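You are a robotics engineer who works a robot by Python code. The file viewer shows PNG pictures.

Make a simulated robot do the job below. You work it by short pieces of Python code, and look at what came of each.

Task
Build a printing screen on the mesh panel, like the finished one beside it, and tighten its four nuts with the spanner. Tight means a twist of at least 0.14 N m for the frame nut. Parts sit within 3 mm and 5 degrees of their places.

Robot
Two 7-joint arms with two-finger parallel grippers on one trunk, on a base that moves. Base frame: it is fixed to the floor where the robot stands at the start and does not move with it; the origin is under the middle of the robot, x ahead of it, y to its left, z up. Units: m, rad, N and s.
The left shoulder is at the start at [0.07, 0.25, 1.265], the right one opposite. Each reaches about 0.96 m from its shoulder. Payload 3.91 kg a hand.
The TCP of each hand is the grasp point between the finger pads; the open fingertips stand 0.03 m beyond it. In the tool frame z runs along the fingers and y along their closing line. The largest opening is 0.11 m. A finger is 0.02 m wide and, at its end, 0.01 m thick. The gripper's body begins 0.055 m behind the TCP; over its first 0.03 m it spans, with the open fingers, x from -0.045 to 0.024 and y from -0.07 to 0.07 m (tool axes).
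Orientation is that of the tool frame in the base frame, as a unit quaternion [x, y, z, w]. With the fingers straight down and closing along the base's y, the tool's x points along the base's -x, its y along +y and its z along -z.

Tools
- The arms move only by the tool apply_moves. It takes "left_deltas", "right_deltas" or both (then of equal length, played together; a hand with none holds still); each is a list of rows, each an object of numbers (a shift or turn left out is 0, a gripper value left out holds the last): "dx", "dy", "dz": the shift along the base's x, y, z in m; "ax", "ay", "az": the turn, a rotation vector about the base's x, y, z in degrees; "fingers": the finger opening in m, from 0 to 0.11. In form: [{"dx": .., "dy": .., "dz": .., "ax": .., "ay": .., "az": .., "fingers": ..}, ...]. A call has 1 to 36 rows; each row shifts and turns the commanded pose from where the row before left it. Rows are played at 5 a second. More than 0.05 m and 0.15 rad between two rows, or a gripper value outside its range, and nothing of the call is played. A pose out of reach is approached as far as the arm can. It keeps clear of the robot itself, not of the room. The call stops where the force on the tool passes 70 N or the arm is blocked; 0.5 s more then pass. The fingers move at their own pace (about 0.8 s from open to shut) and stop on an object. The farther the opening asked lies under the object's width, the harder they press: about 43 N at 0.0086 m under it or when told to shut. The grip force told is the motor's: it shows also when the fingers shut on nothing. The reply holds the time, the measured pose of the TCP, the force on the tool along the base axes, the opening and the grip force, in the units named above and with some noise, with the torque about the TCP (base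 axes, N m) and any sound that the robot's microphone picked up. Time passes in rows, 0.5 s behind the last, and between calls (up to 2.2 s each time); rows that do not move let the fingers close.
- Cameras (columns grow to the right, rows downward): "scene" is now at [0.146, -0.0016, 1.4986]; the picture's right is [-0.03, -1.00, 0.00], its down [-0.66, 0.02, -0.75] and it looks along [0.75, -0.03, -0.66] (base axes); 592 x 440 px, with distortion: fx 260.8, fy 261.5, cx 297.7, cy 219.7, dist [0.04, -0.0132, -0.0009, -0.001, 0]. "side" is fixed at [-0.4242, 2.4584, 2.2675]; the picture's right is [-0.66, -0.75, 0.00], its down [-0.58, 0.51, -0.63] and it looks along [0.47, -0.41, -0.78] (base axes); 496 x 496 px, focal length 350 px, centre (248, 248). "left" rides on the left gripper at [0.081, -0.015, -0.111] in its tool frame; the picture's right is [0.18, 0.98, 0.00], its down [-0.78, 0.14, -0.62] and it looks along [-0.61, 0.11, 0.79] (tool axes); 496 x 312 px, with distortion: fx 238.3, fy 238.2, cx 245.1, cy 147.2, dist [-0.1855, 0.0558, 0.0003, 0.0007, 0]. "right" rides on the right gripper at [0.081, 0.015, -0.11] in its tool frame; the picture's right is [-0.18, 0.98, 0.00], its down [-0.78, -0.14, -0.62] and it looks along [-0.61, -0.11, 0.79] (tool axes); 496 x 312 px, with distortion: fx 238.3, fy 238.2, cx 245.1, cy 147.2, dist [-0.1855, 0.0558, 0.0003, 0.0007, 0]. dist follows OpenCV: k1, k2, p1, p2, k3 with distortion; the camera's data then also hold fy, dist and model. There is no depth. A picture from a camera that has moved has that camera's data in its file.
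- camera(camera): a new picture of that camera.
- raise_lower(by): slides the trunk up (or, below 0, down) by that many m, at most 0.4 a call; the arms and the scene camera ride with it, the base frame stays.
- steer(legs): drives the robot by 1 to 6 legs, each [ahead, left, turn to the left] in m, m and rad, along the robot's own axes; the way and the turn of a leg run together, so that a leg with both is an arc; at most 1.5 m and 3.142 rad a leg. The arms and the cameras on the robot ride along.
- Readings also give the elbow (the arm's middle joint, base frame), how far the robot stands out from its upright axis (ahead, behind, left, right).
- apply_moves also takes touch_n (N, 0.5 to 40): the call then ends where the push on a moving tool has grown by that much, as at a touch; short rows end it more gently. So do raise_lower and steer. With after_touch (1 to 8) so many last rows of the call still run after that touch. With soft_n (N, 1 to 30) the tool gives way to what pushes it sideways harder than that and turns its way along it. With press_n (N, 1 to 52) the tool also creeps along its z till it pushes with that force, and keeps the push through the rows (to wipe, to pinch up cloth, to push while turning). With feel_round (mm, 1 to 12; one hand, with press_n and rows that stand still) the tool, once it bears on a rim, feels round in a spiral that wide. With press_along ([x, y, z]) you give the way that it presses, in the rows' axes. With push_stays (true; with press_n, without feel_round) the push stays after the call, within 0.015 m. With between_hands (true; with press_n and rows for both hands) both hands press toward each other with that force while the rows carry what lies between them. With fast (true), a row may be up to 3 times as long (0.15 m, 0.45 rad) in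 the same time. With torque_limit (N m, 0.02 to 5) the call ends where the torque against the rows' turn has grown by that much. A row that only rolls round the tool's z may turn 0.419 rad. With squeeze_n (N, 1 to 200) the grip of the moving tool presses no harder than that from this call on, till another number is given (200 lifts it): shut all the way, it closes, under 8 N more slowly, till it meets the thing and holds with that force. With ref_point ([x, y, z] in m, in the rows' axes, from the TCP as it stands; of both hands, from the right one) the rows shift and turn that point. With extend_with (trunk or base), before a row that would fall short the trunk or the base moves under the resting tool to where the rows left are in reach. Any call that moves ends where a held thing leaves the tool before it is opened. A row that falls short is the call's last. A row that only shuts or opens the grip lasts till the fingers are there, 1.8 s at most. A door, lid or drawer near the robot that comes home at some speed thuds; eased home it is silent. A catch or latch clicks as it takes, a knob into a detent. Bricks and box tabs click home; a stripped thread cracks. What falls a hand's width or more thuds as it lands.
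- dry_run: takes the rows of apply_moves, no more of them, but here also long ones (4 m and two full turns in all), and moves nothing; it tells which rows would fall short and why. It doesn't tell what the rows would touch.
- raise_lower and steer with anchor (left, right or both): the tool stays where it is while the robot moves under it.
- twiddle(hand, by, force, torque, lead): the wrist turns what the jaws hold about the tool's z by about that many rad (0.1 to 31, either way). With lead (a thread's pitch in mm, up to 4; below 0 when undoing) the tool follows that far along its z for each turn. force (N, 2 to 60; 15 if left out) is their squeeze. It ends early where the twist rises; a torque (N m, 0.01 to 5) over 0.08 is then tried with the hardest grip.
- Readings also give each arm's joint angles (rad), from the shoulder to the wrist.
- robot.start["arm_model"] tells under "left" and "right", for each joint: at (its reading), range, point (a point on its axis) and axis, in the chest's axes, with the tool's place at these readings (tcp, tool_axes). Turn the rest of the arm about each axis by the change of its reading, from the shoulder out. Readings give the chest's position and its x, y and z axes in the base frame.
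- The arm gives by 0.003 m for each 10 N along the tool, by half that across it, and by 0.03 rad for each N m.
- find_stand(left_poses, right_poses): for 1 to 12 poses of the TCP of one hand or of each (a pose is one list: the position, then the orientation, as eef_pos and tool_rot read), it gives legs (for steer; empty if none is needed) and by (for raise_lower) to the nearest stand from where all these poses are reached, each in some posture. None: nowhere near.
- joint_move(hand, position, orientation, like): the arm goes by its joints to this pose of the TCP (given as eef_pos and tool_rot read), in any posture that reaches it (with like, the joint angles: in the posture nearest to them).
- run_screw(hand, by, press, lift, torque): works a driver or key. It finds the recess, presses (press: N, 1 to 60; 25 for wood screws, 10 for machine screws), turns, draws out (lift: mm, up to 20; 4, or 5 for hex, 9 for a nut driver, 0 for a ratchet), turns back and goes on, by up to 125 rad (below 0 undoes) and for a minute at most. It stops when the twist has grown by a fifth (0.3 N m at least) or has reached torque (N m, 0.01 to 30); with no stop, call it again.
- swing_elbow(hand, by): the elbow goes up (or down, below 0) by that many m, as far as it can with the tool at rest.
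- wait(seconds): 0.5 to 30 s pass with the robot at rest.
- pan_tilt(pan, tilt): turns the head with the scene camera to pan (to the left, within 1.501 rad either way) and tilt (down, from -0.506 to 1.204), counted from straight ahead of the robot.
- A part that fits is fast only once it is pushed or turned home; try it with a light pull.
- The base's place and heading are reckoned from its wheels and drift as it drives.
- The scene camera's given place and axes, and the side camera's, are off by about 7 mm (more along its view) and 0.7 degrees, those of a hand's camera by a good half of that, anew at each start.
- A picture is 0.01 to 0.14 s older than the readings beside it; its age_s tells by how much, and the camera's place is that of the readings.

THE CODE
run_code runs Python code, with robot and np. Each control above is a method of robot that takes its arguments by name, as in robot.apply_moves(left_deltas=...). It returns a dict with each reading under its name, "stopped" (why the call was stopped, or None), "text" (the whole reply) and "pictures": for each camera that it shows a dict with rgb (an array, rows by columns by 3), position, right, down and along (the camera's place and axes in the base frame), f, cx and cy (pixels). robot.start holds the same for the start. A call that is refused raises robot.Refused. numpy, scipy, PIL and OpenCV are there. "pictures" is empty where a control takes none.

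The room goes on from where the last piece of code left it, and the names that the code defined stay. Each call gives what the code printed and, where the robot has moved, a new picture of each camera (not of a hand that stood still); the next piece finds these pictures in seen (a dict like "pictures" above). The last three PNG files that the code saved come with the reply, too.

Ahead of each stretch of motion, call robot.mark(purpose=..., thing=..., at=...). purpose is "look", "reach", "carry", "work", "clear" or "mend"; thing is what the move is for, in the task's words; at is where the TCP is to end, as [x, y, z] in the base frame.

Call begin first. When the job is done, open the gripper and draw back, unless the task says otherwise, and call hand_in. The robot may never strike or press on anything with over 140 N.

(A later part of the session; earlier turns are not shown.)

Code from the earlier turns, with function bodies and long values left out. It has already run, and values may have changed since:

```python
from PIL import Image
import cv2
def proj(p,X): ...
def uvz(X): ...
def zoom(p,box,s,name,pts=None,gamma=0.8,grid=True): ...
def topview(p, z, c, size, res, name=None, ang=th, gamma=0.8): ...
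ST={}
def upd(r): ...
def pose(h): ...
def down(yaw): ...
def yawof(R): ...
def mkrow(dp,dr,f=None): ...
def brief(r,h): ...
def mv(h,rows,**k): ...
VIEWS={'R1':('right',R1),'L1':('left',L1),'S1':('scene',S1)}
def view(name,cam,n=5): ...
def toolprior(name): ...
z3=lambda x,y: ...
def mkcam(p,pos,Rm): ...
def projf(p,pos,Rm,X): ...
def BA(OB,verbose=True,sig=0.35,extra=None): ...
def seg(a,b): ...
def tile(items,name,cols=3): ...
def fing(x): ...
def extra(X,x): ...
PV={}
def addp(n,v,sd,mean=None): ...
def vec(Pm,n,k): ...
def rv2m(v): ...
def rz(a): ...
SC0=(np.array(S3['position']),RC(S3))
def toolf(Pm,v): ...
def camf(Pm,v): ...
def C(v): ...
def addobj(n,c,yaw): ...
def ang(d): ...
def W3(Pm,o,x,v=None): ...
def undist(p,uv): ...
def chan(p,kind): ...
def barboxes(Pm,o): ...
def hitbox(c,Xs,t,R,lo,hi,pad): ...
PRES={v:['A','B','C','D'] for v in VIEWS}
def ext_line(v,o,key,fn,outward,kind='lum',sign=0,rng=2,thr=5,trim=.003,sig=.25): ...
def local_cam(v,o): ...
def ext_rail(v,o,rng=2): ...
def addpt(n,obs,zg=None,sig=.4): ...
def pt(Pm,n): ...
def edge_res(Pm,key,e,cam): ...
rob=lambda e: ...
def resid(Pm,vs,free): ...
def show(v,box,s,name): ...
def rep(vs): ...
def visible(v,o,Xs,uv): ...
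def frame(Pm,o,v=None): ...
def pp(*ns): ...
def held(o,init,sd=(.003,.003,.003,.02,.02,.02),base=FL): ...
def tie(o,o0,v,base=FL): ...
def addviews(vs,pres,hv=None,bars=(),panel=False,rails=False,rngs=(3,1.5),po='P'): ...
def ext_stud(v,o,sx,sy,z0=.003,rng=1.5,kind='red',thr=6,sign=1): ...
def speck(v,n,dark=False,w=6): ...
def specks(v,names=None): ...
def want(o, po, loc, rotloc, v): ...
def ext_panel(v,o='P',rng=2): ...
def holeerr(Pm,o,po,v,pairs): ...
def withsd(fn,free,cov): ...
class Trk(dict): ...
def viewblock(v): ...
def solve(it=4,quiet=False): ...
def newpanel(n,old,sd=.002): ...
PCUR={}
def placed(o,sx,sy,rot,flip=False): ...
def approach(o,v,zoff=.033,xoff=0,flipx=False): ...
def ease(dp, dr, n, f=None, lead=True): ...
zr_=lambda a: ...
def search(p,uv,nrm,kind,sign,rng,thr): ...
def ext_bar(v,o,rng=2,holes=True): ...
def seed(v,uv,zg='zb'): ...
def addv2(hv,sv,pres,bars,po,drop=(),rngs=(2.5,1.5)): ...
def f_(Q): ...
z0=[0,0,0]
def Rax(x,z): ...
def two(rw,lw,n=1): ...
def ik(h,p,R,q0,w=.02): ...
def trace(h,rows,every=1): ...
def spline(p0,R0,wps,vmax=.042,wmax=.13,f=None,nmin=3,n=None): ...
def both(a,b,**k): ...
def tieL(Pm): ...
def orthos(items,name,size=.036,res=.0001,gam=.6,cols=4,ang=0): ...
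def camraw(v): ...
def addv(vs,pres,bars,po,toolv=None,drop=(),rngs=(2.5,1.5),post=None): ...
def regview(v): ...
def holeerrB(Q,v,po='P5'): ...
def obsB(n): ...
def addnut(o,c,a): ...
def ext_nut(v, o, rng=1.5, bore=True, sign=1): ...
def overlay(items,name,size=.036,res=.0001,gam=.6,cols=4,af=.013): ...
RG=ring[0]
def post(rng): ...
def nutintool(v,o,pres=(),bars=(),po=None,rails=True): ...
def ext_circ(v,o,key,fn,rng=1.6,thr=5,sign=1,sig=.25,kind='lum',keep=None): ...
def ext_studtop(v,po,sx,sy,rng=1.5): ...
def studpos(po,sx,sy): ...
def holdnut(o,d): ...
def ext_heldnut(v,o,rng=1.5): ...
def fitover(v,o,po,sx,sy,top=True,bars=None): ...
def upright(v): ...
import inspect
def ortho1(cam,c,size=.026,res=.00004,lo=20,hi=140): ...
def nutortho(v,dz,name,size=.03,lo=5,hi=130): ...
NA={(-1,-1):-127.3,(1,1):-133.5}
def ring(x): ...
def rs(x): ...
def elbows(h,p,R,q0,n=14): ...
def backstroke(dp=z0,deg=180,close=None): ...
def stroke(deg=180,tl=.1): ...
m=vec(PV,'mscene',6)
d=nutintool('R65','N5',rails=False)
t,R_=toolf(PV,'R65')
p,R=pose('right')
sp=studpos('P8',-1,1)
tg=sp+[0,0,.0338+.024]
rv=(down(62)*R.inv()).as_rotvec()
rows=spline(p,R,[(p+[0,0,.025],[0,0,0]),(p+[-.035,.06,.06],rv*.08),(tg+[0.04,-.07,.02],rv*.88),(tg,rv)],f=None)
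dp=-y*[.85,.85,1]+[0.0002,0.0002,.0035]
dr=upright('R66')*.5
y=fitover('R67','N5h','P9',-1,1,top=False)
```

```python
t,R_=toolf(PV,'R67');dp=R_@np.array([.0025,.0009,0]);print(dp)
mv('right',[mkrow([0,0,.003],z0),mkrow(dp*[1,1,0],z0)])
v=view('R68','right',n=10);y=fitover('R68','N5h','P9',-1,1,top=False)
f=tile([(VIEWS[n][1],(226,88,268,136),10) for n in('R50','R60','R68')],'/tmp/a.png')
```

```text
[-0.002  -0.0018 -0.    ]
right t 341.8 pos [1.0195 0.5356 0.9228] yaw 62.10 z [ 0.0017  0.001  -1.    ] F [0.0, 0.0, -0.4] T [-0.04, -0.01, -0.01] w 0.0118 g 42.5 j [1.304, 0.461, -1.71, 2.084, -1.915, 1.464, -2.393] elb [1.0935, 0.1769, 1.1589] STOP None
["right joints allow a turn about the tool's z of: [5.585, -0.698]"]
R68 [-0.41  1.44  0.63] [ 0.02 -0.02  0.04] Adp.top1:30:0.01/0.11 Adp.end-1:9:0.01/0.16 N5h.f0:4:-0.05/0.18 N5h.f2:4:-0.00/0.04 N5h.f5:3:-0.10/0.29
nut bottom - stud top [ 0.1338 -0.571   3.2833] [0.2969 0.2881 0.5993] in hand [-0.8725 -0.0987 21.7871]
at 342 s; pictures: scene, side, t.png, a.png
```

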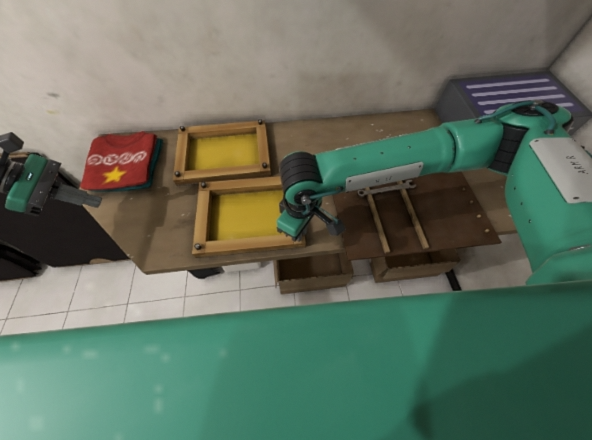

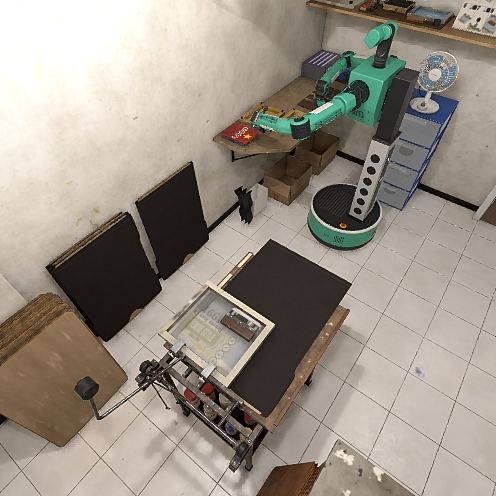

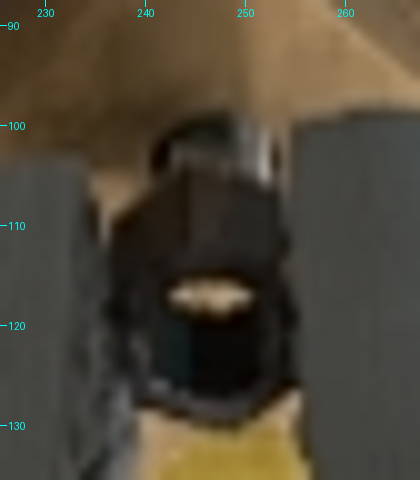

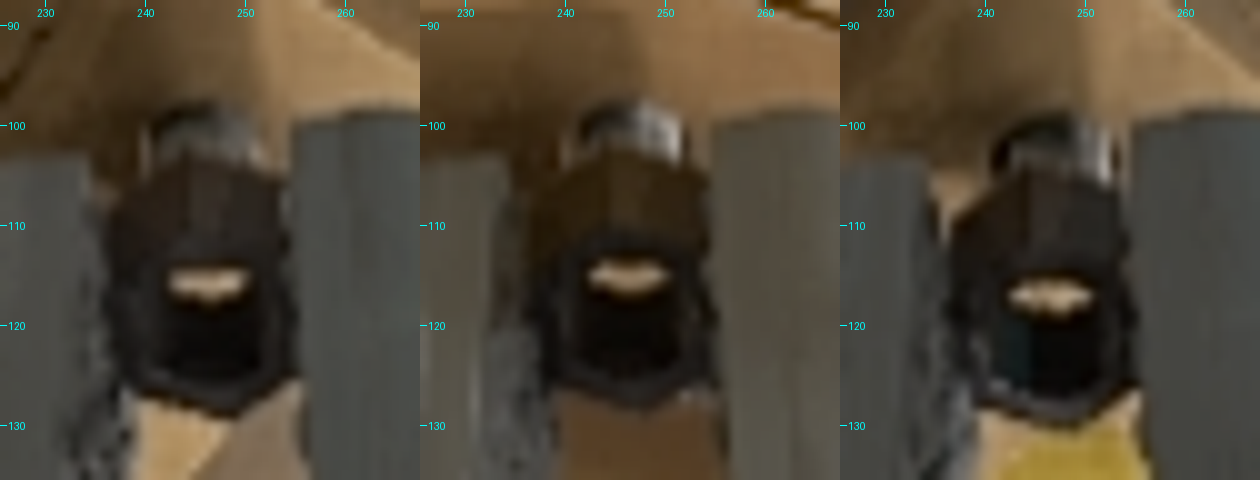

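```python
t,R_=toolf(PV,'R68');dp=R_@np.array([.0002,.0007,0])
r=mv('right',[mkrow([dp[0],dp[1],-.0005],z0)]+[mkrow(z0,z0)]*7,press_n=3,push_stays=True)
z=pose('right')[0][2]
if z<.9172:
    robot.mark(purpose='work',thing='frame nut',at=[float(x) for x in studpos('P9',-1,1)+[0,0,.023]])
    r=mv('right',[mkrow(z0,[0,0,-24*.9999])]*10,press_n=3,torque_limit=.1,ref_point=[float(x) for x in R_@np.array([-.0006,0,0])]);print(uvz(np.array(ST['right_elbow'])))
v=view('R69','right');zoom(v,(190,60,310,160),8,'/tmp/a.png')
```

```text
right t 343.7 pos [1.0195 0.5365 0.9141] yaw 62.10 z [ 0.0007  0.0027 -1.    ] F [-0.1, -0.5, 0.2] T [0.01, -0.01, 0.02] w 0.0118 g 43.2 j [1.29, 0.457, -1.721, 2.075, -1.93, 1.456, -2.395] elb [1.0918, 0.1759, 1.1539] STOP None
["right joints allow a turn about the tool's z of: [5.76, -0.698]"]
right t 346.6 pos [1.019  0.5376 0.9128] yaw -177.94 z [-0.002 -0.    -1.   ] F [1.0, -1.7, 2.1] T [0.03, -0.05, 0.04] w 0.0118 g 42.9 j [0.749, 0.386, -1.15, 2.065, -2.244, 1.923, 1.527] elb [0.999, 0.1857, 0.9887] STOP None
["right joints allow a turn about the tool's z of: [1.571, -4.887]"]
[ 1.0161 -0.0083  0.9887]
at 347 s; pictures: scene, right, side, a.png
```

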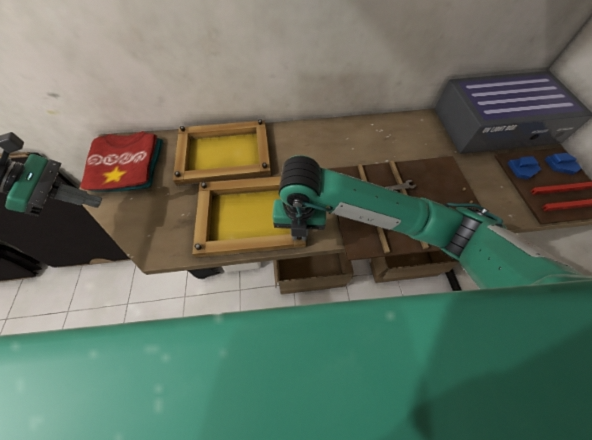

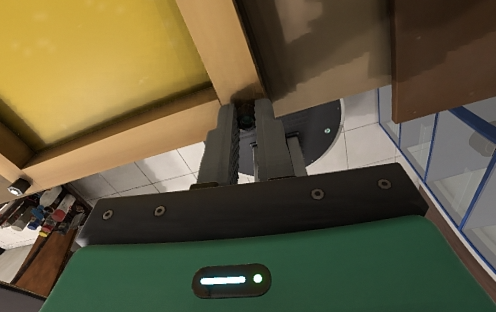

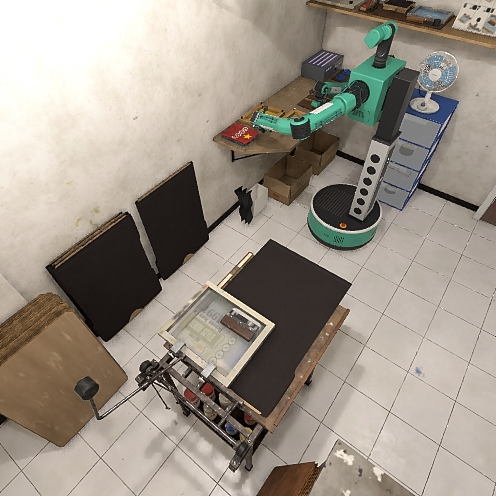

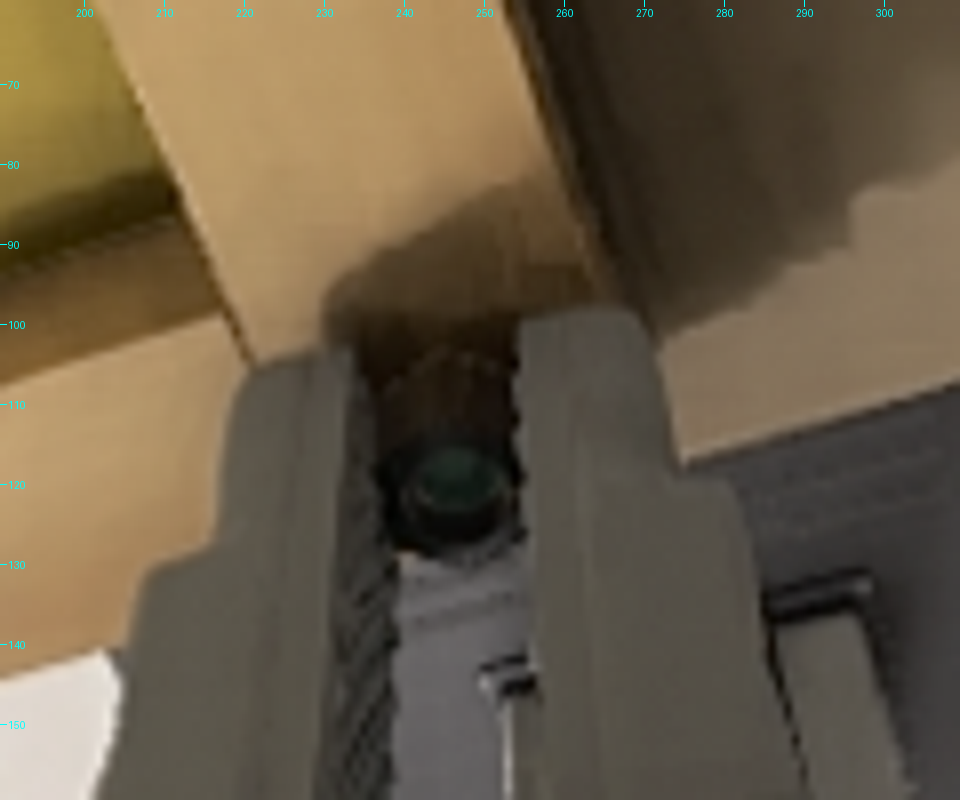

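```python
for k in range(4):
    backstroke([-.0005 if k==0 else 0,0,.0005],deg=240,close=.008)
    r=stroke(240)
    if r['stopped'] or r['right_elbow'][2]<.975: break
backstroke([0,0,.0005],deg=240)
v=view('R70','right',n=12)
f=tile([(VIEWS[n][1],(226,92,268,140),10) for n in('R63','R62','R70')],'/tmp/a.png')
```

```text
right t 350.9 pos [1.019  0.5379 0.9127] yaw 62.16 z [ 0.0065 -0.0031 -1.    ] F [0.4, -0.1, 0.0] T [0.03, -0.03, 0.01] w 0.0123 g 21.1 j [1.395, 0.433, -1.838, 2.07, -1.888, 1.358, -2.356] elb [1.1001, 0.1854, 1.1896] STOP None
["right joints allow a turn about the tool's z of: [5.76, -0.698]"]
right t 353.4 pos [1.0194 0.5381 0.9121] yaw -178.05 z [-0.0061  0.0039 -1.    ] F [0.3, 1.1, 0.2] T [0.05, 0.02, 0.03] w 0.0123 g 21.2 j [0.927, 0.445, -1.342, 2.066, -2.117, 1.763, 1.639] elb [1.0366, 0.1714, 1.0388] STOP None
["right joints allow a turn about the tool's z of: [1.571, -4.887]"]
right t 356.9 pos [1.0186 0.537  0.9133] yaw 62.36 z [ 0.001  -0.0017 -1.    ] F [0.2, 0.2, -0.3] T [0.02, -0.04, -0.01] w 0.0124 g 23.2 j [1.412, 0.429, -1.852, 2.07, -1.874, 1.344, -2.358] elb [1.1013, 0.1873, 1.1959] STOP None
["right joints allow a turn about the tool's z of: [5.76, -0.698]"]
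right t 359.4 pos [1.0182 0.5366 0.9134] yaw -177.82 z [-0.0021  0.004  -1.    ] F [0.3, 0.0, -1.0] T [0.02, -0.04, -0.01] w 0.0123 g 23.1 j [0.946, 0.449, -1.358, 2.072, -2.105, 1.751, 1.649] elb [1.0402, 0.1712, 1.0496] STOP None
["right joints allow a turn about the tool's z of: [1.571, -4.887]"]
right t 362.9 pos [1.0186 0.5359 0.9143] yaw 62.26 z [ 0.0027 -0.0007 -1.    ] F [0.0, 0.1, -0.3] T [0.01, -0.04, -0.01] w 0.0124 g 23.3 j [1.421, 0.428, -1.862, 2.07, -1.871, 1.333, -2.353] elb [1.1037, 0.1886, 1.198] STOP None
["right joints allow a turn about the tool's z of: [5.76, -0.698]"]
right t 365.5 pos [1.0193 0.5368 0.9131] yaw -177.82 z [-0.0021  0.004  -1.    ] F [0.5, -0.1, 2.2] T [0.06, -0.05, -0.02] w 0.0123 g 22.9 j [0.948, 0.45, -1.36, 2.07, -2.103, 1.751, 1.646] elb [1.041, 0.1701, 1.0501] STOP None
["right joints allow a turn about the tool's z of: [1.571, -4.887]"]
right t 369.5 pos [1.0188 0.5379 0.9135] yaw 62.52 z [-0.0007 -0.0027 -1.    ] F [-0.1, 0.4, 0.6] T [-0.01, 0.01, 0.01] w 0.0123 g 21.0 j [1.428, 0.428, -1.862, 2.07, -1.864, 1.332, -2.36] elb [1.1042, 0.1875, 1.1969] STOP None
["right joints allow a turn about the tool's z of: [5.76, -0.698]"]
right t 372.0 pos [1.0188 0.5356 0.9124] yaw -177.94 z [-0.0021  0.004  -1.    ] F [-0.7, 0.4, 0.2] T [0.01, 0.0, -0.01] w 0.0123 g 21.3 j [0.942, 0.45, -1.36, 2.07, -2.11, 1.749, 1.648] elb [1.041, 0.1691, 1.0472] STOP None
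["right joints allow a turn about the tool's z of: [1.571, -4.887]"]
right t 374.9 pos [1.0187 0.5366 0.9145] yaw 62.42 z [ 0.0038 -0.0024 -1.    ] F [0.8, -0.3, -0.8] T [0.03, -0.01, -0.02] w 0.0223 g 0.1 j [1.428, 0.426, -1.864, 2.075, -1.869, 1.332, -2.353] elb [1.1044, 0.1898, 1.1992] STOP None
["right joints allow a turn about the tool's z of: [5.76, -0.698]"]
at 375 s; pictures: scene, right, side, t.png, a.png
```

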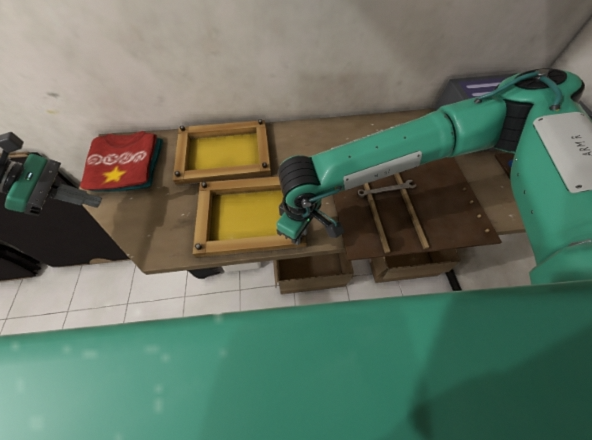

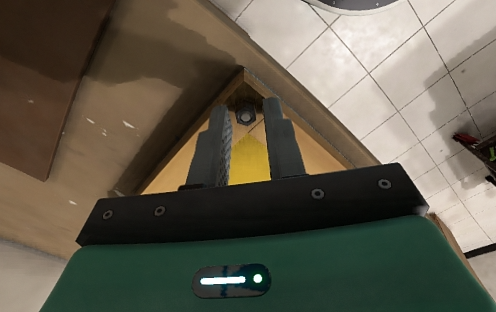

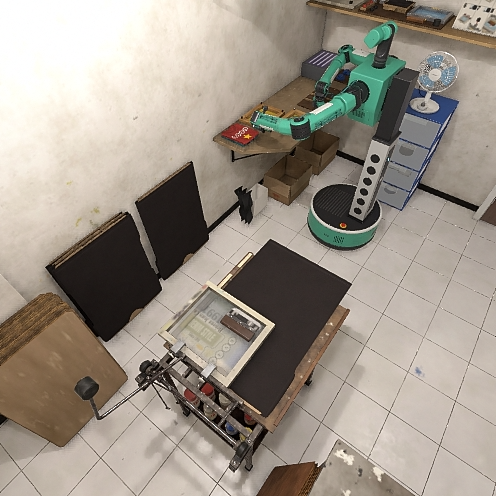

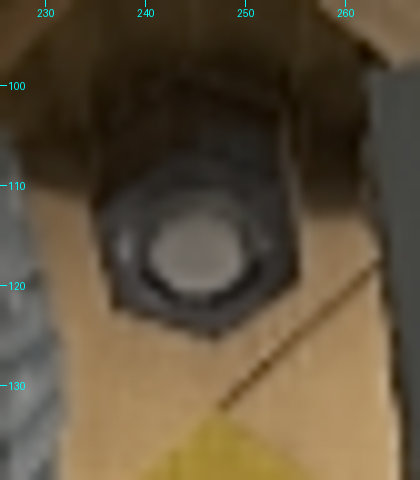

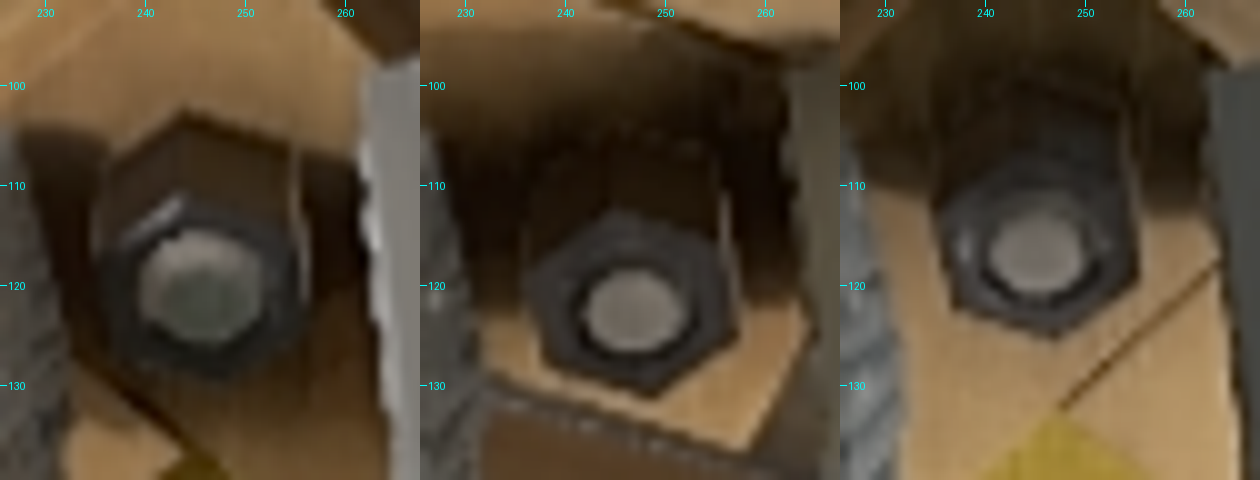

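```python
mv('right',[mkrow([0,0,-.0025],z0),mkrow(z0,z0,.009)])
r=stroke(168,tl=.07)
if not r['stopped']:
    r=upd(robot.twiddle(hand='right',by=3.0,force=12,torque=.05,lead=1.25));brief(r,'right')
v=view('R71','right',n=12);s=view('S71','scene',n=8)
f=tile([(VIEWS[n][1],(226,92,268,140),10) for n in('R56','R63','R71')],'/tmp/a.png')
```

```text
right t 375.5 pos [1.0194 0.5375 0.9118] yaw 62.42 z [ 0.0038 -0.0024 -1.    ] F [0.4, -0.5, 1.3] T [0.02, -0.02, 0.03] w 0.0126 g 16.1 j [1.424, 0.426, -1.868, 2.068, -1.871, 1.33, -2.356] elb [1.1021, 0.188, 1.1994] STOP None
["right joints allow a turn about the tool's z of: [5.76, -0.698]"]
right t 377.4 pos [1.0198 0.5375 0.9117] yaw -106.01 z [-0.0104 -0.0028 -0.9999] F [-3.1, 0.3, 5.2] T [0.0, 0.03, 0.02] w 0.0126 g 16.5 j [1.107, 0.463, -1.536, 2.063, -2.014, 1.611, 0.466] elb [1.0686, 0.1687, 1.0976] STOP None
["right joints allow a turn about the tool's z of: [2.793, -3.665]"]
right t 387.9 pos [1.0179 0.537  0.9127] yaw -132.10 z [-0.0083 -0.0059 -0.9999] F [-0.5, -0.2, 0.2] T [0.0, 0.03, -0.02] w 0.0216 g 0.1 j [1.045, 0.457, -1.473, 2.066, -2.047, 1.667, 0.901] elb [1.0575, 0.1695, 1.0781] STOP the twist at the wrist rose to the torque asked for
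['fingers rolled: 0.209', 'strokes: 2', 'stopped: the twist at the wrist rose to the torque asked for']
at 388 s; pictures: scene, right, side, t.png, a.png
```

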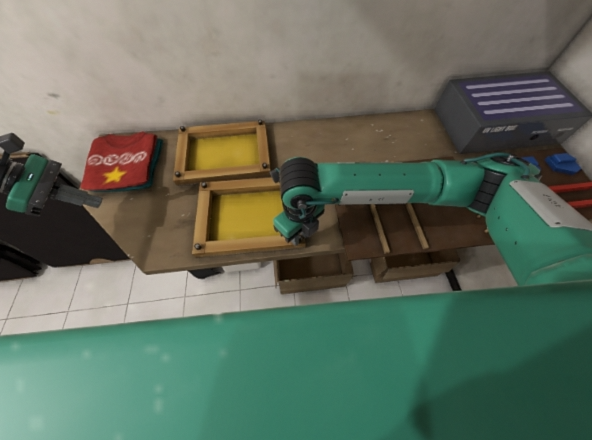

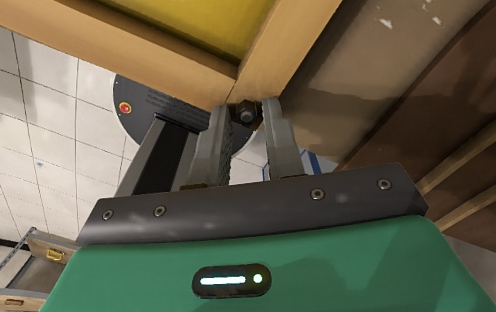

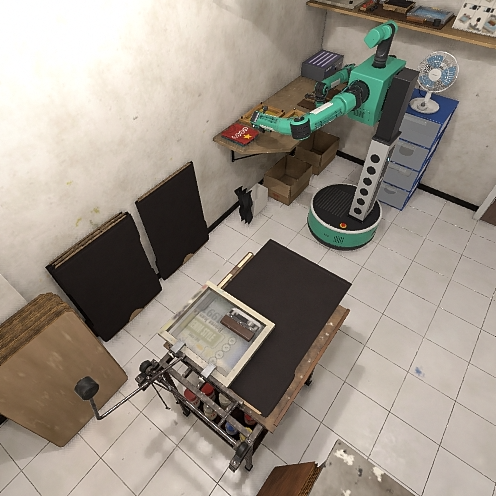

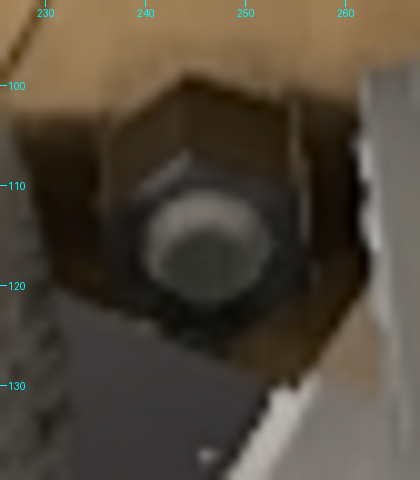

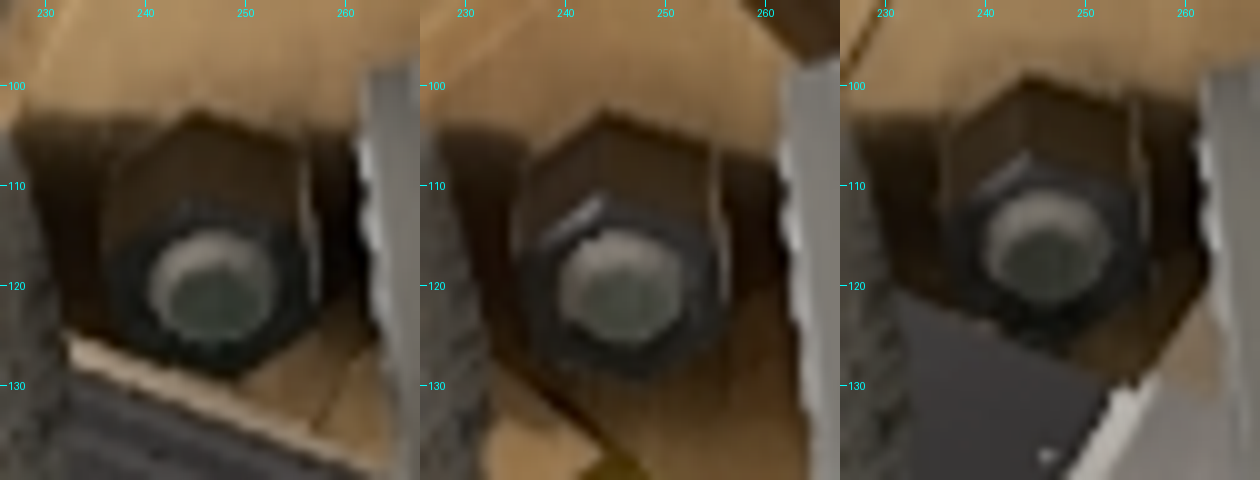

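```python
NA[(-1,1)]=-132.1
best=[]
for n,(h,p_) in VIEWS.items():
    if h=='right':
        cam=C(n) if f'v{n}_0' in PV else camraw(n)
        uv=proj(cam,np.array([RG,[1.2,.3,.875],[1.223,.224,.875]]));dist=np.linalg.norm(np.array(cam['position'])-RG)
        if ((uv[:2]>0)&(uv[:2]<[496,190])).all(): best.append((n,round(dist,2),uv.round().tolist()))
print(best)
cs=mkcam(VIEWS['S63'][1],SC0[0]+m[:3],rv2m(m[3:])@SC0[1])
ims=[]
for n in [b[0] for b in best][-2:]+['R46','R47']:
    im,f=topview(C(n),.875,[1.2,.3],(.07,.2),.0002);ims.append(im)
Image.fromarray((255*(np.vstack(ims)/255.)**.7).astype(np.uint8)).save('/tmp/a.png');FT=f
```

```text
[('R1', np.float64(0.39), [[173.0, 146.0], [133.0, 157.0], [99.0, 166.0]]), ('R2', np.float64(0.35), [[317.0, 135.0], [286.0, 170.0], [261.0, 199.0]]), ('R9', np.float64(0.26), [[270.0, 111.0], [283.0, 163.0], [291.0, 201.0]]), ('R19', np.float64(0.36), [[21.0, 116.0], [70.0, 95.0], [128.0, 72.0]]), ('R22', np.float64(0.28), [[120.0, 126.0], [71.0, 141.0], [29.0, 154.0]]), ('R23', np.float64(0.29), [[62.0, 156.0], [16.0, 169.0], [-34.0, 181.0]]), ('R31', np.float64(0.25), [[207.0, 74.0], [136.0, 82.0], [75.0, 89.0]]), ('R32', np.float64(0.25), [[207.0, 75.0], [136.0, 82.0], [75.0, 90.0]]), ('R33', np.float64(0.25), [[207.0, 75.0], [136.0, 82.0], [75.0, 90.0]]), ('R34', np.float64(0.25), [[207.0, 75.0], [136.0, 82.0], [75.0, 90.0]]), ('R35', np.float64(0.25), [[207.0, 75.0], [136.0, 82.0], [75.0, 90.0]]), ('R36', np.float64(0.25), [[207.0, 75.0], [136.0, 82.0], [75.0, 90.0]]), ('R37', np.float64(0.25), [[207.0, 74.0], [136.0, 82.0], [76.0, 90.0]]), ('R38', np.float64(0.25), [[205.0, 75.0], [135.0, 82.0], [74.0, 90.0]]), ('R39', np.float64(0.16), [[186.0, 138.0], [87.0, 146.0], [9.0, 154.0]])]
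at 388 s; pictures: a.png
```

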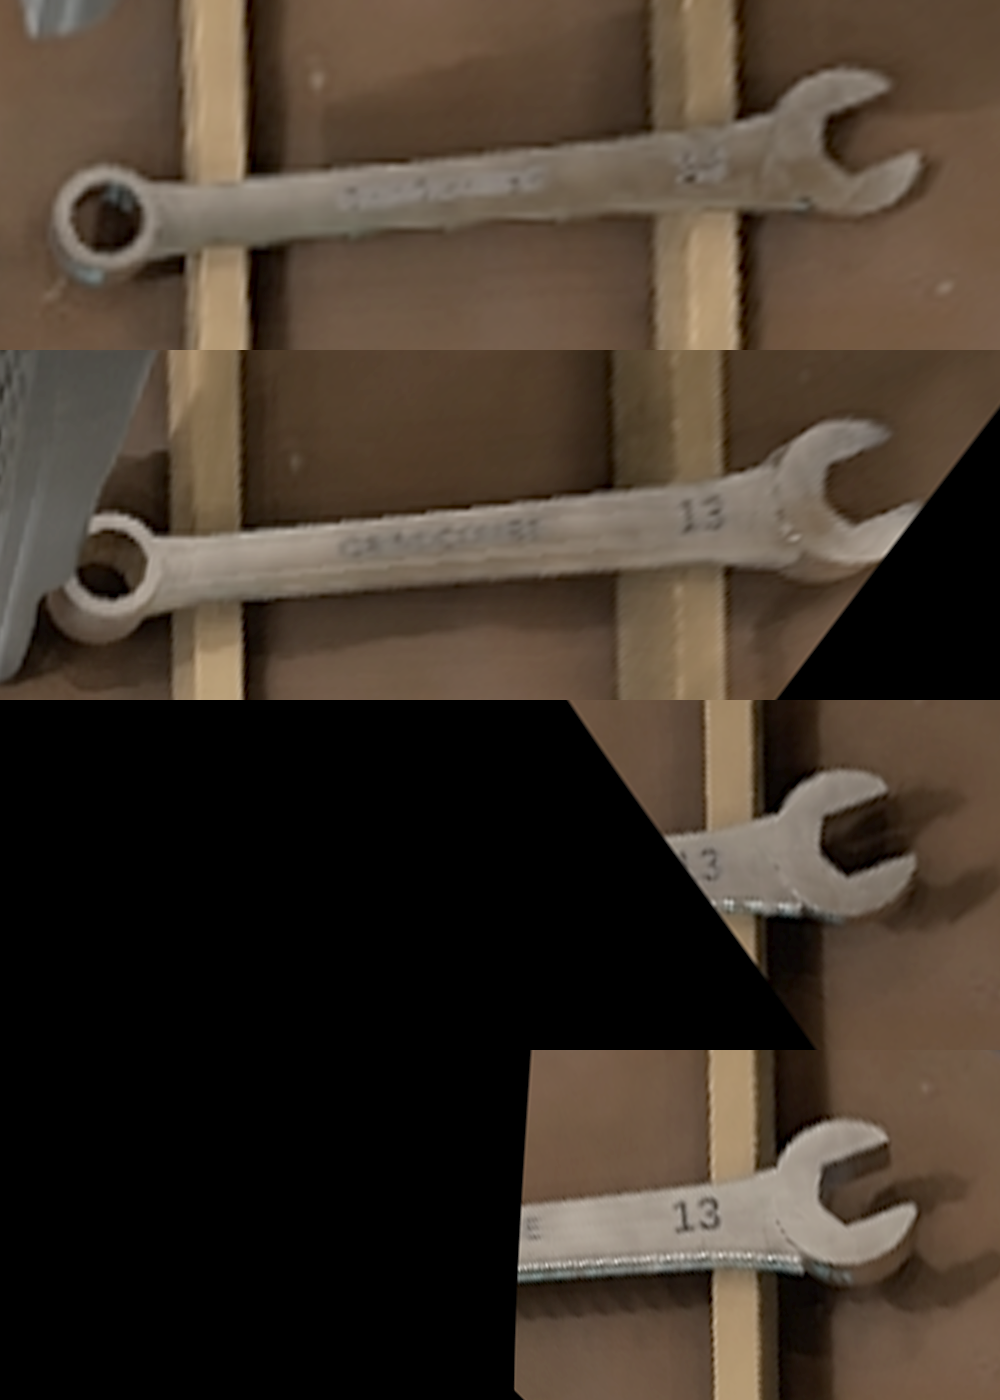

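```python
rg=FT(107,214);jw=FT(850,143);hd=np.degrees(np.arctan2(*(jw-rg)[[1,0]]));print(rg,jw,hd,np.linalg.norm(jw-rg))
e_=np.array([np.cos(np.radians(hd)),np.sin(np.radians(hd)),0])
G=np.r_[(rg+.046*e_)[:2],.898];print(G,uvz(G))
p,R=pose('right');tg=G+[0,0,.035]
rv=(down(hd)*R.inv()).as_rotvec()
rows=spline(p,R,[(p+[0,0,.025],[0,0,0]),(p+[.035,-.04,.05],rv*.25),(tg+[-0.025,.03,.012],rv*.85),(tg,rv)],f=None,vmax=.035)
for r_ in rows[2:]: r_['fingers']=.028
print(len(rows));trace('right',rows,3)
robot.mark(purpose='reach',thing='spanner',at=[float(x) for x in G])
mv('right',rows)
v=view('R72','right',n=12);s=view('S72','scene',n=8);zoom(v,(0,0,496,312),2,'/tmp/a.png',grid=False)
```

```text
[1.1773 0.3757 0.875 ] [1.2196 0.2325 0.875 ] -73.54147305709004 0.14927692386969935
[1.1904 0.3316 0.898 ] [1.2318 0.0983 0.898 ]
11
right 0 [ 1.06  0.45 -1.46  2.07 -2.02  1.69  0.9 ] err 0.000 elbow [ 1.08 -0.03  1.09]
right 3 [ 1.15  0.6  -1.42  2.08 -1.92  1.66  0.47] err 0.000 elbow [ 1.06 -0.09  1.13]
right 6 [ 1.18  0.78 -1.43  2.01 -1.88  1.57 -0.08] err 0.000 elbow [ 1.03 -0.14  1.15]
right 9 [ 1.19  0.9  -1.44  1.87 -1.85  1.48 -0.66] err 0.000 elbow [ 1.   -0.18  1.17]
right 10 [ 1.19  0.91 -1.45  1.84 -1.85  1.46 -0.75] err 0.000 elbow [ 0.99 -0.18  1.17]
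right t 390.7 pos [1.1914 0.3307 0.9323] yaw -73.74 z [-0.0008  0.0056 -1.    ] F [0.0, 0.6, 0.2] T [-0.02, 0.01, -0.01] w 0.0277 g 0.1 j [1.178, 0.927, -1.426, 1.862, -1.845, 1.466, -0.749] elb [1.002, 0.0055, 1.1666] STOP None
["right joints allow a turn about the tool's z of: [3.84, -2.269]"]
at 391 s; pictures: scene, right, side, a.png
```

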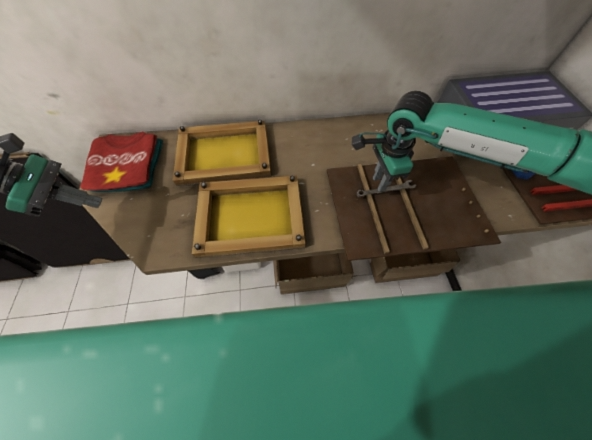

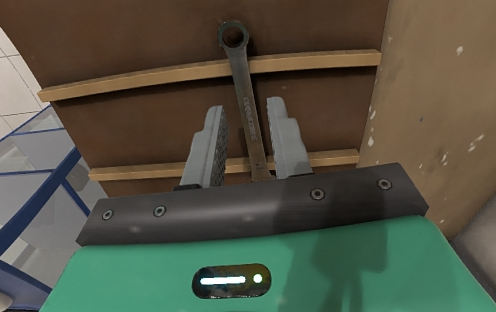

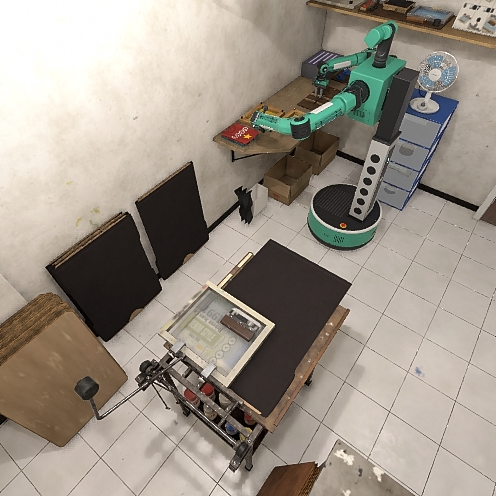

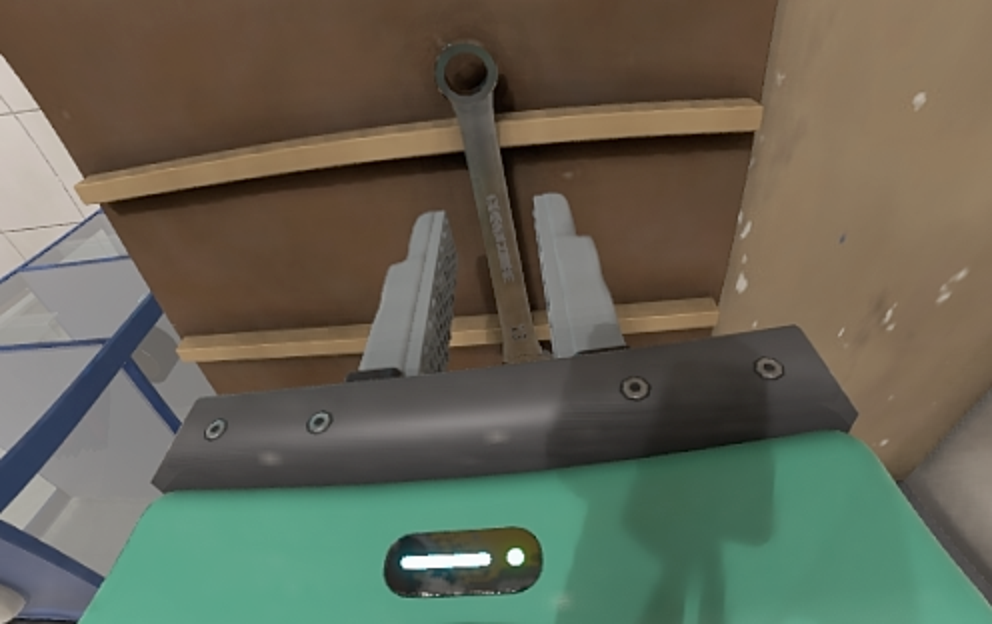

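```python
v=view('R72','right',n=24)
PCUR['R72']=None;PRES['R72']=[];regview('R72')
for rng in (3,1.5):
    for q in 'QS': ext_rail('R72',q,rng)
    specks('R72');solve(quiet=True)
rep(['R72'])
def orth(cam,c,size,res,ang,lo=10,hi=150,g=.8):
    im,f=topview(cam,c[2],c,size,res,ang=np.radians(ang));return Image.fromarray((255*np.clip((im.astype(float)-lo)/(hi-lo),0,1)**g).astype(np.uint8)),f
a,fa=orth(C('R72'),np.r_[rg[:2],.8775],(.03,.03),.00004,hd+180,10,120);a.save('/tmp/a.png')
b,fb=orth(C('R72'),np.r_[(rg+.06*e_)[:2],.875],(.03,.15),.00012,hd+90);b.save('/tmp/b.png')
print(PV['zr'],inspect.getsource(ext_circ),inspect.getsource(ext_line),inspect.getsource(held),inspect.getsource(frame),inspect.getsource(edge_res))
```

```text
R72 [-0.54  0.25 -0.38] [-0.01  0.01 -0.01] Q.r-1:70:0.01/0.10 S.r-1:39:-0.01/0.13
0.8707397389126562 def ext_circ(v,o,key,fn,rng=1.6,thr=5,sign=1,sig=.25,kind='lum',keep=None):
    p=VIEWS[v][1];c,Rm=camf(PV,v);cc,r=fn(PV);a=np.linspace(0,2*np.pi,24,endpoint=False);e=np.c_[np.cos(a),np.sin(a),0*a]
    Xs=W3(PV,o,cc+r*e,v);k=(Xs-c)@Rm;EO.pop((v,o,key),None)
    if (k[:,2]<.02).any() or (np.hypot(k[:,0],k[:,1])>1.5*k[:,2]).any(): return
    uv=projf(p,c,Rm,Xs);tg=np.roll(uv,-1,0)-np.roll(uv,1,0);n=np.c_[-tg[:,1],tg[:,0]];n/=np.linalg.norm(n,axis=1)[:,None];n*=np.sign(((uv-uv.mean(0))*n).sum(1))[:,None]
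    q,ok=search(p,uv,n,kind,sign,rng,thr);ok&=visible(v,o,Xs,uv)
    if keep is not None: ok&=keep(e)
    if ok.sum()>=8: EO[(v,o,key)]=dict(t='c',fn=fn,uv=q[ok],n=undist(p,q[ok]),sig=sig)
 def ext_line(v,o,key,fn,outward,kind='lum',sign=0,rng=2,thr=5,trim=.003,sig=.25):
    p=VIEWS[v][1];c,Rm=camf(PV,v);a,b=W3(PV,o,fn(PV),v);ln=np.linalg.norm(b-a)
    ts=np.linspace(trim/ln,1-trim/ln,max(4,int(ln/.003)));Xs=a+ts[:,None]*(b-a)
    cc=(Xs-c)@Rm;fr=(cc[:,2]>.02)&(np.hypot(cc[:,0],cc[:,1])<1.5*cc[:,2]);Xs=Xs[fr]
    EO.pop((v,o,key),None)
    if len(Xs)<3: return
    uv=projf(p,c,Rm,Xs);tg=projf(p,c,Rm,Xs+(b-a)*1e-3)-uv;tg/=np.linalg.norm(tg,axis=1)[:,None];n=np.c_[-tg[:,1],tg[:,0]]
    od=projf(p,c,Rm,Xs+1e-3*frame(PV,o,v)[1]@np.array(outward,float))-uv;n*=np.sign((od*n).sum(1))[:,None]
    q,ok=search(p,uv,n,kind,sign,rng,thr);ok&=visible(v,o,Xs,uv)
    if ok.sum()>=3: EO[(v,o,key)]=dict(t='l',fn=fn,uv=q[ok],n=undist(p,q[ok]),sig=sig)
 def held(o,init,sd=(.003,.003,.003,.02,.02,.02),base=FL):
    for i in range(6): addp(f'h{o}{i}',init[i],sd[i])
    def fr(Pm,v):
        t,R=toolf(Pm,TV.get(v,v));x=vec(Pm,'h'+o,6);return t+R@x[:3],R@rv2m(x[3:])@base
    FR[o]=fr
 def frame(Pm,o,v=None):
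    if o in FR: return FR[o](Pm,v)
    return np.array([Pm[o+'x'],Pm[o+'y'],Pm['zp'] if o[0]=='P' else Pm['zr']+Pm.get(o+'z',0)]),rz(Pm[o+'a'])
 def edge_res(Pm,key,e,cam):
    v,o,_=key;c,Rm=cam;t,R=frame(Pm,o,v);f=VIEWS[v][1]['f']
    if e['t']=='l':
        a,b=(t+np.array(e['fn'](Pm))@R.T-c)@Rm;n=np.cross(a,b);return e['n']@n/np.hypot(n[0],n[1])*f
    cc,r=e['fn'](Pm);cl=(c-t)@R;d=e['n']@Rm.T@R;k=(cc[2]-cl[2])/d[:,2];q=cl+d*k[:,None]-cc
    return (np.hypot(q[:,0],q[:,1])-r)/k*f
at 391 s; pictures: a.png, b.png
```

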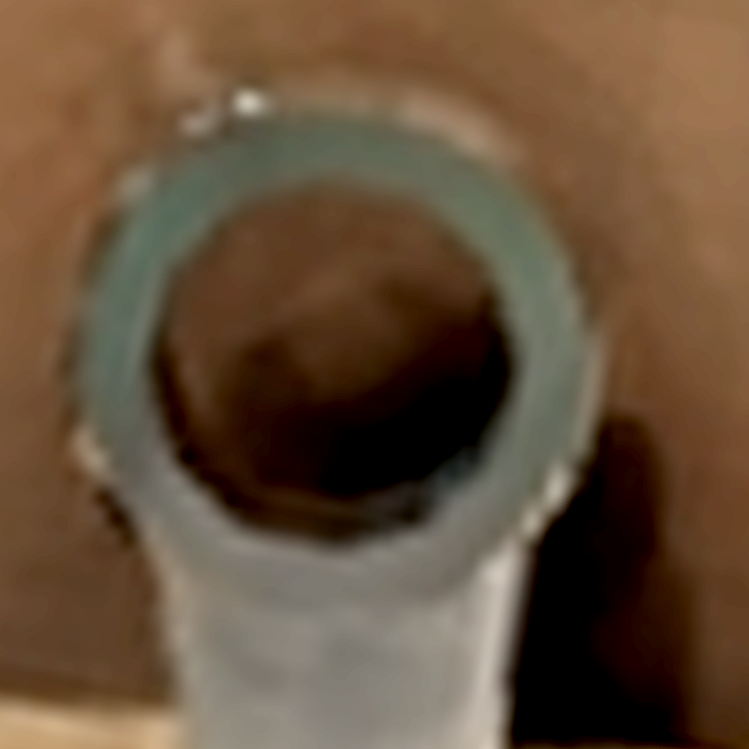

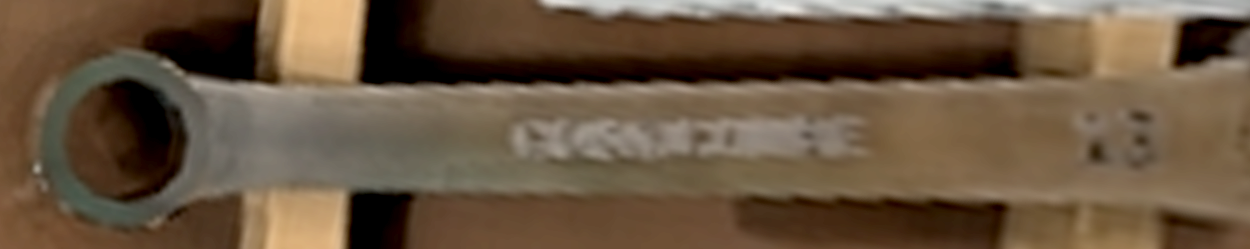

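```python
from scipy.ndimage import map_coordinates
def polar(cam,c,a0=0,r0=.004,r1=.012,n=720):
    a=np.radians(np.arange(n)*360/n+a0);r=np.linspace(r0,r1,200)
    X=c+r[:,None,None]*np.stack([np.cos(a),np.sin(a),0*a],-1)[None]
    uv=proj(cam,X.reshape(-1,3)).reshape(len(r),n,2).astype(np.float32)
    return cv2.remap(cam['rgb'].astype(np.float32),uv[...,0],uv[...,1],cv2.INTER_LANCZOS4),r
c_=fa(335,362);print(c_)
im,r_=polar(C('R72'),c_,hd,n=1200)
Image.fromarray((255*np.clip((im-10)/110,0,1)**.8).astype(np.uint8)).resize((1200,400)).save('/tmp/a.png')
f=tile([(VIEWS['R72'][1],(212,14,256,58),11),(VIEWS['R39'][1],(164,112,208,156),11),(VIEWS['R37'][1],(185,52,229,96),11),(VIEWS['R47'][1],(376,96,420,140),11),(VIEWS['R46'][1],(340,12,384,56),11),(VIEWS['R48'][1],(378,93,422,137),11)],'/tmp/b.png')
```

```text
[1.1757 0.3757 0.8775]
at 391 s; pictures: a.png, t.png, b.png
```

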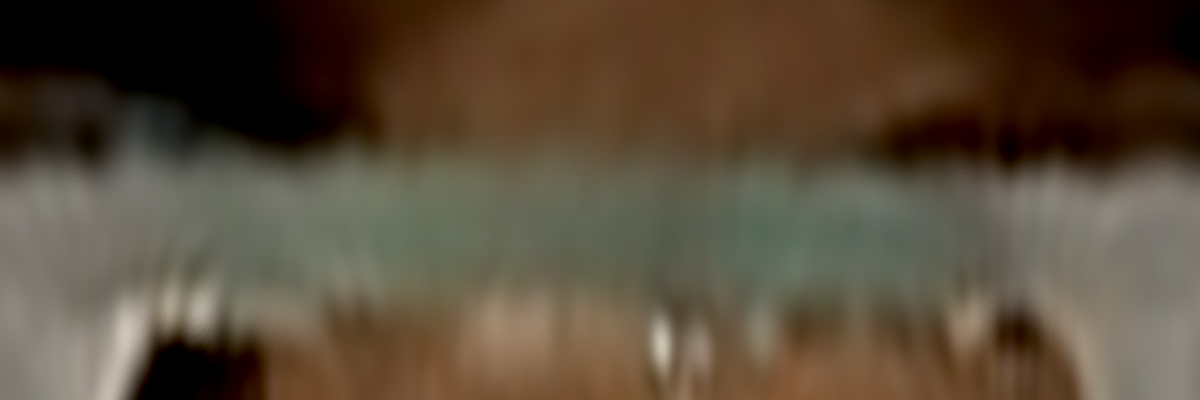

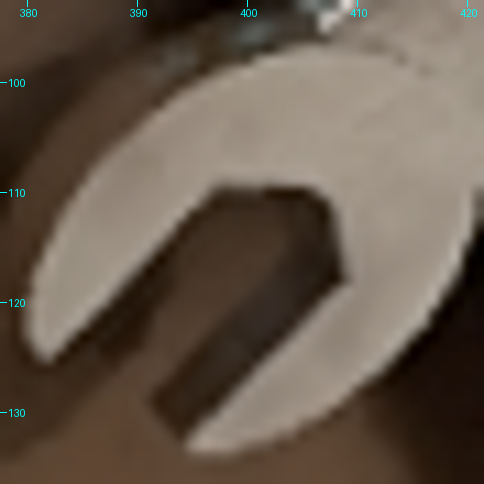

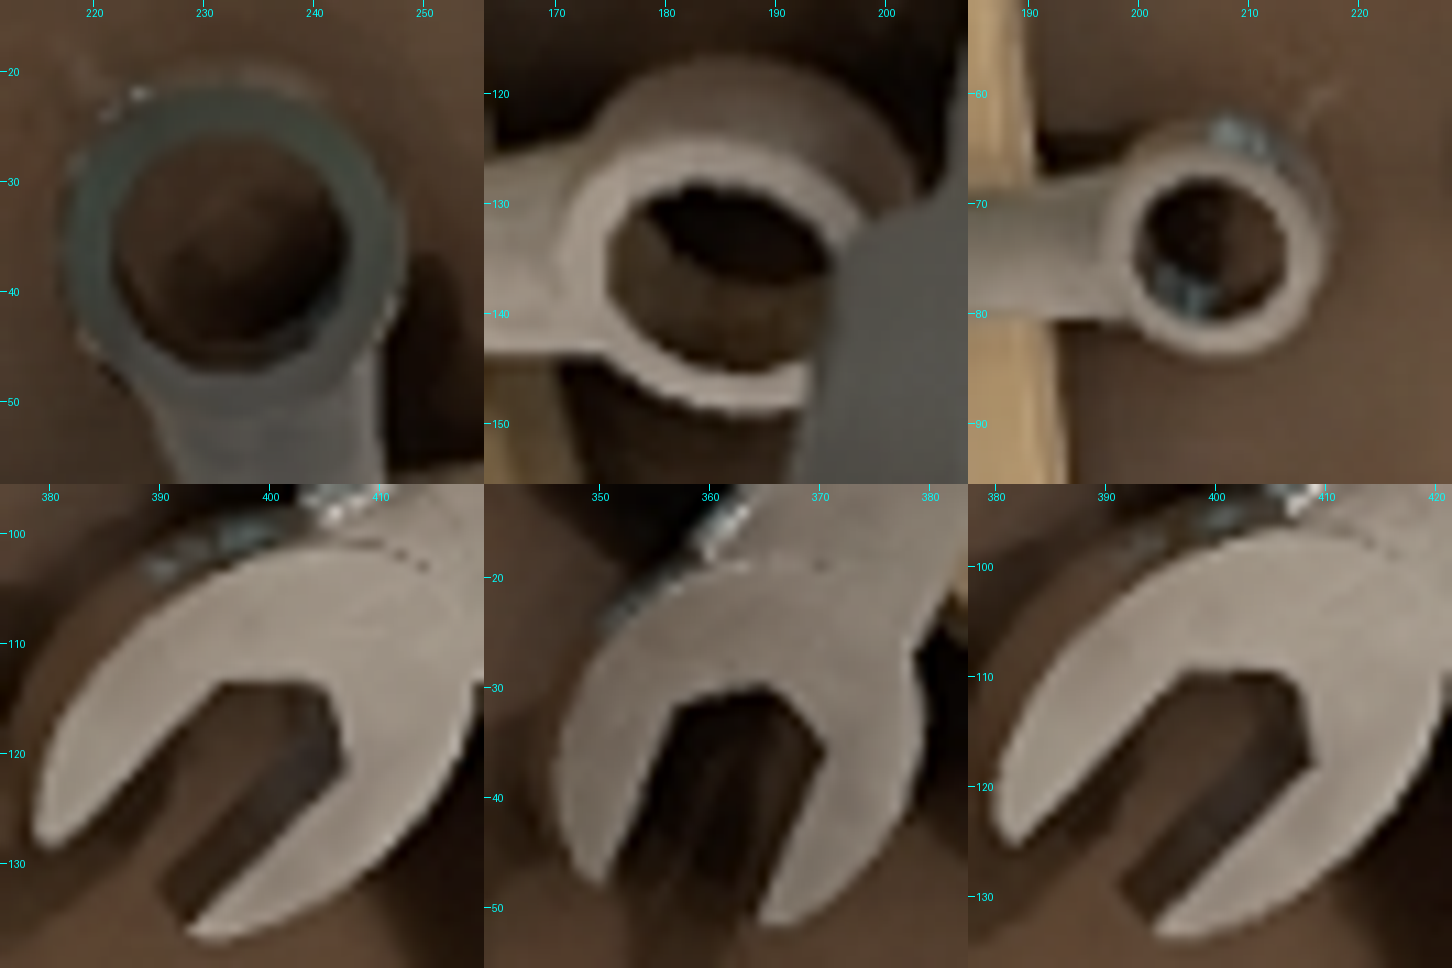

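```python
ims=[]
for n in('R46','R47','R48'):
    a,fj=orth(C(n),np.r_[jw[:2],.8757],(.036,.036),.00008,hd,20,190);ims.append(np.array(a))
Image.fromarray(np.hstack(ims)).save('/tmp/a.png')
rg=np.r_[c_[:2],.875];s1=fb(400,137);s2=fb(1000,138);hd=np.degrees(np.arctan2(*(s2-s1)[[1,0]]));print(s1,s2,hd)
e_=np.array([np.cos(np.radians(hd)),np.sin(np.radians(hd)),0])
G=np.r_[(s1+e_*(.097-(s1-rg)@e_))[:2],.899];print(G,uvz(G))
p,R=pose('right')
rows=[mkrow((G+[0,0,.028]-p)/9,[0,0,(hd-180-yawof(R))/9])]*9
trace('right',rows,2)
```

```text
[1.1853 0.3436 0.875 ] [1.2055 0.2745 0.875 ] -73.63696593452583
[1.2031 0.2827 0.899 ] [1.235  0.0479 0.899 ]
right 0 [ 1.15  0.92 -1.4   1.84 -1.86  1.47 -0.42] err 0.000 elbow [ 0.99 -0.18  1.16]
right 2 [ 1.11  0.94 -1.35  1.83 -1.87  1.48  0.24] err 0.000 elbow [ 0.98 -0.19  1.16]
right 4 [ 1.07  0.95 -1.3   1.83 -1.89  1.5   0.91] err 0.000 elbow [ 0.97 -0.19  1.15]
right 6 [ 1.02  0.96 -1.24  1.82 -1.91  1.52  1.58] err 0.000 elbow [ 0.96 -0.19  1.14]
right 8 [ 0.97  0.96 -1.18  1.81 -1.92  1.54  2.24] err 0.000 elbow [ 0.96 -0.19  1.13]
at 391 s; pictures: a.png
```

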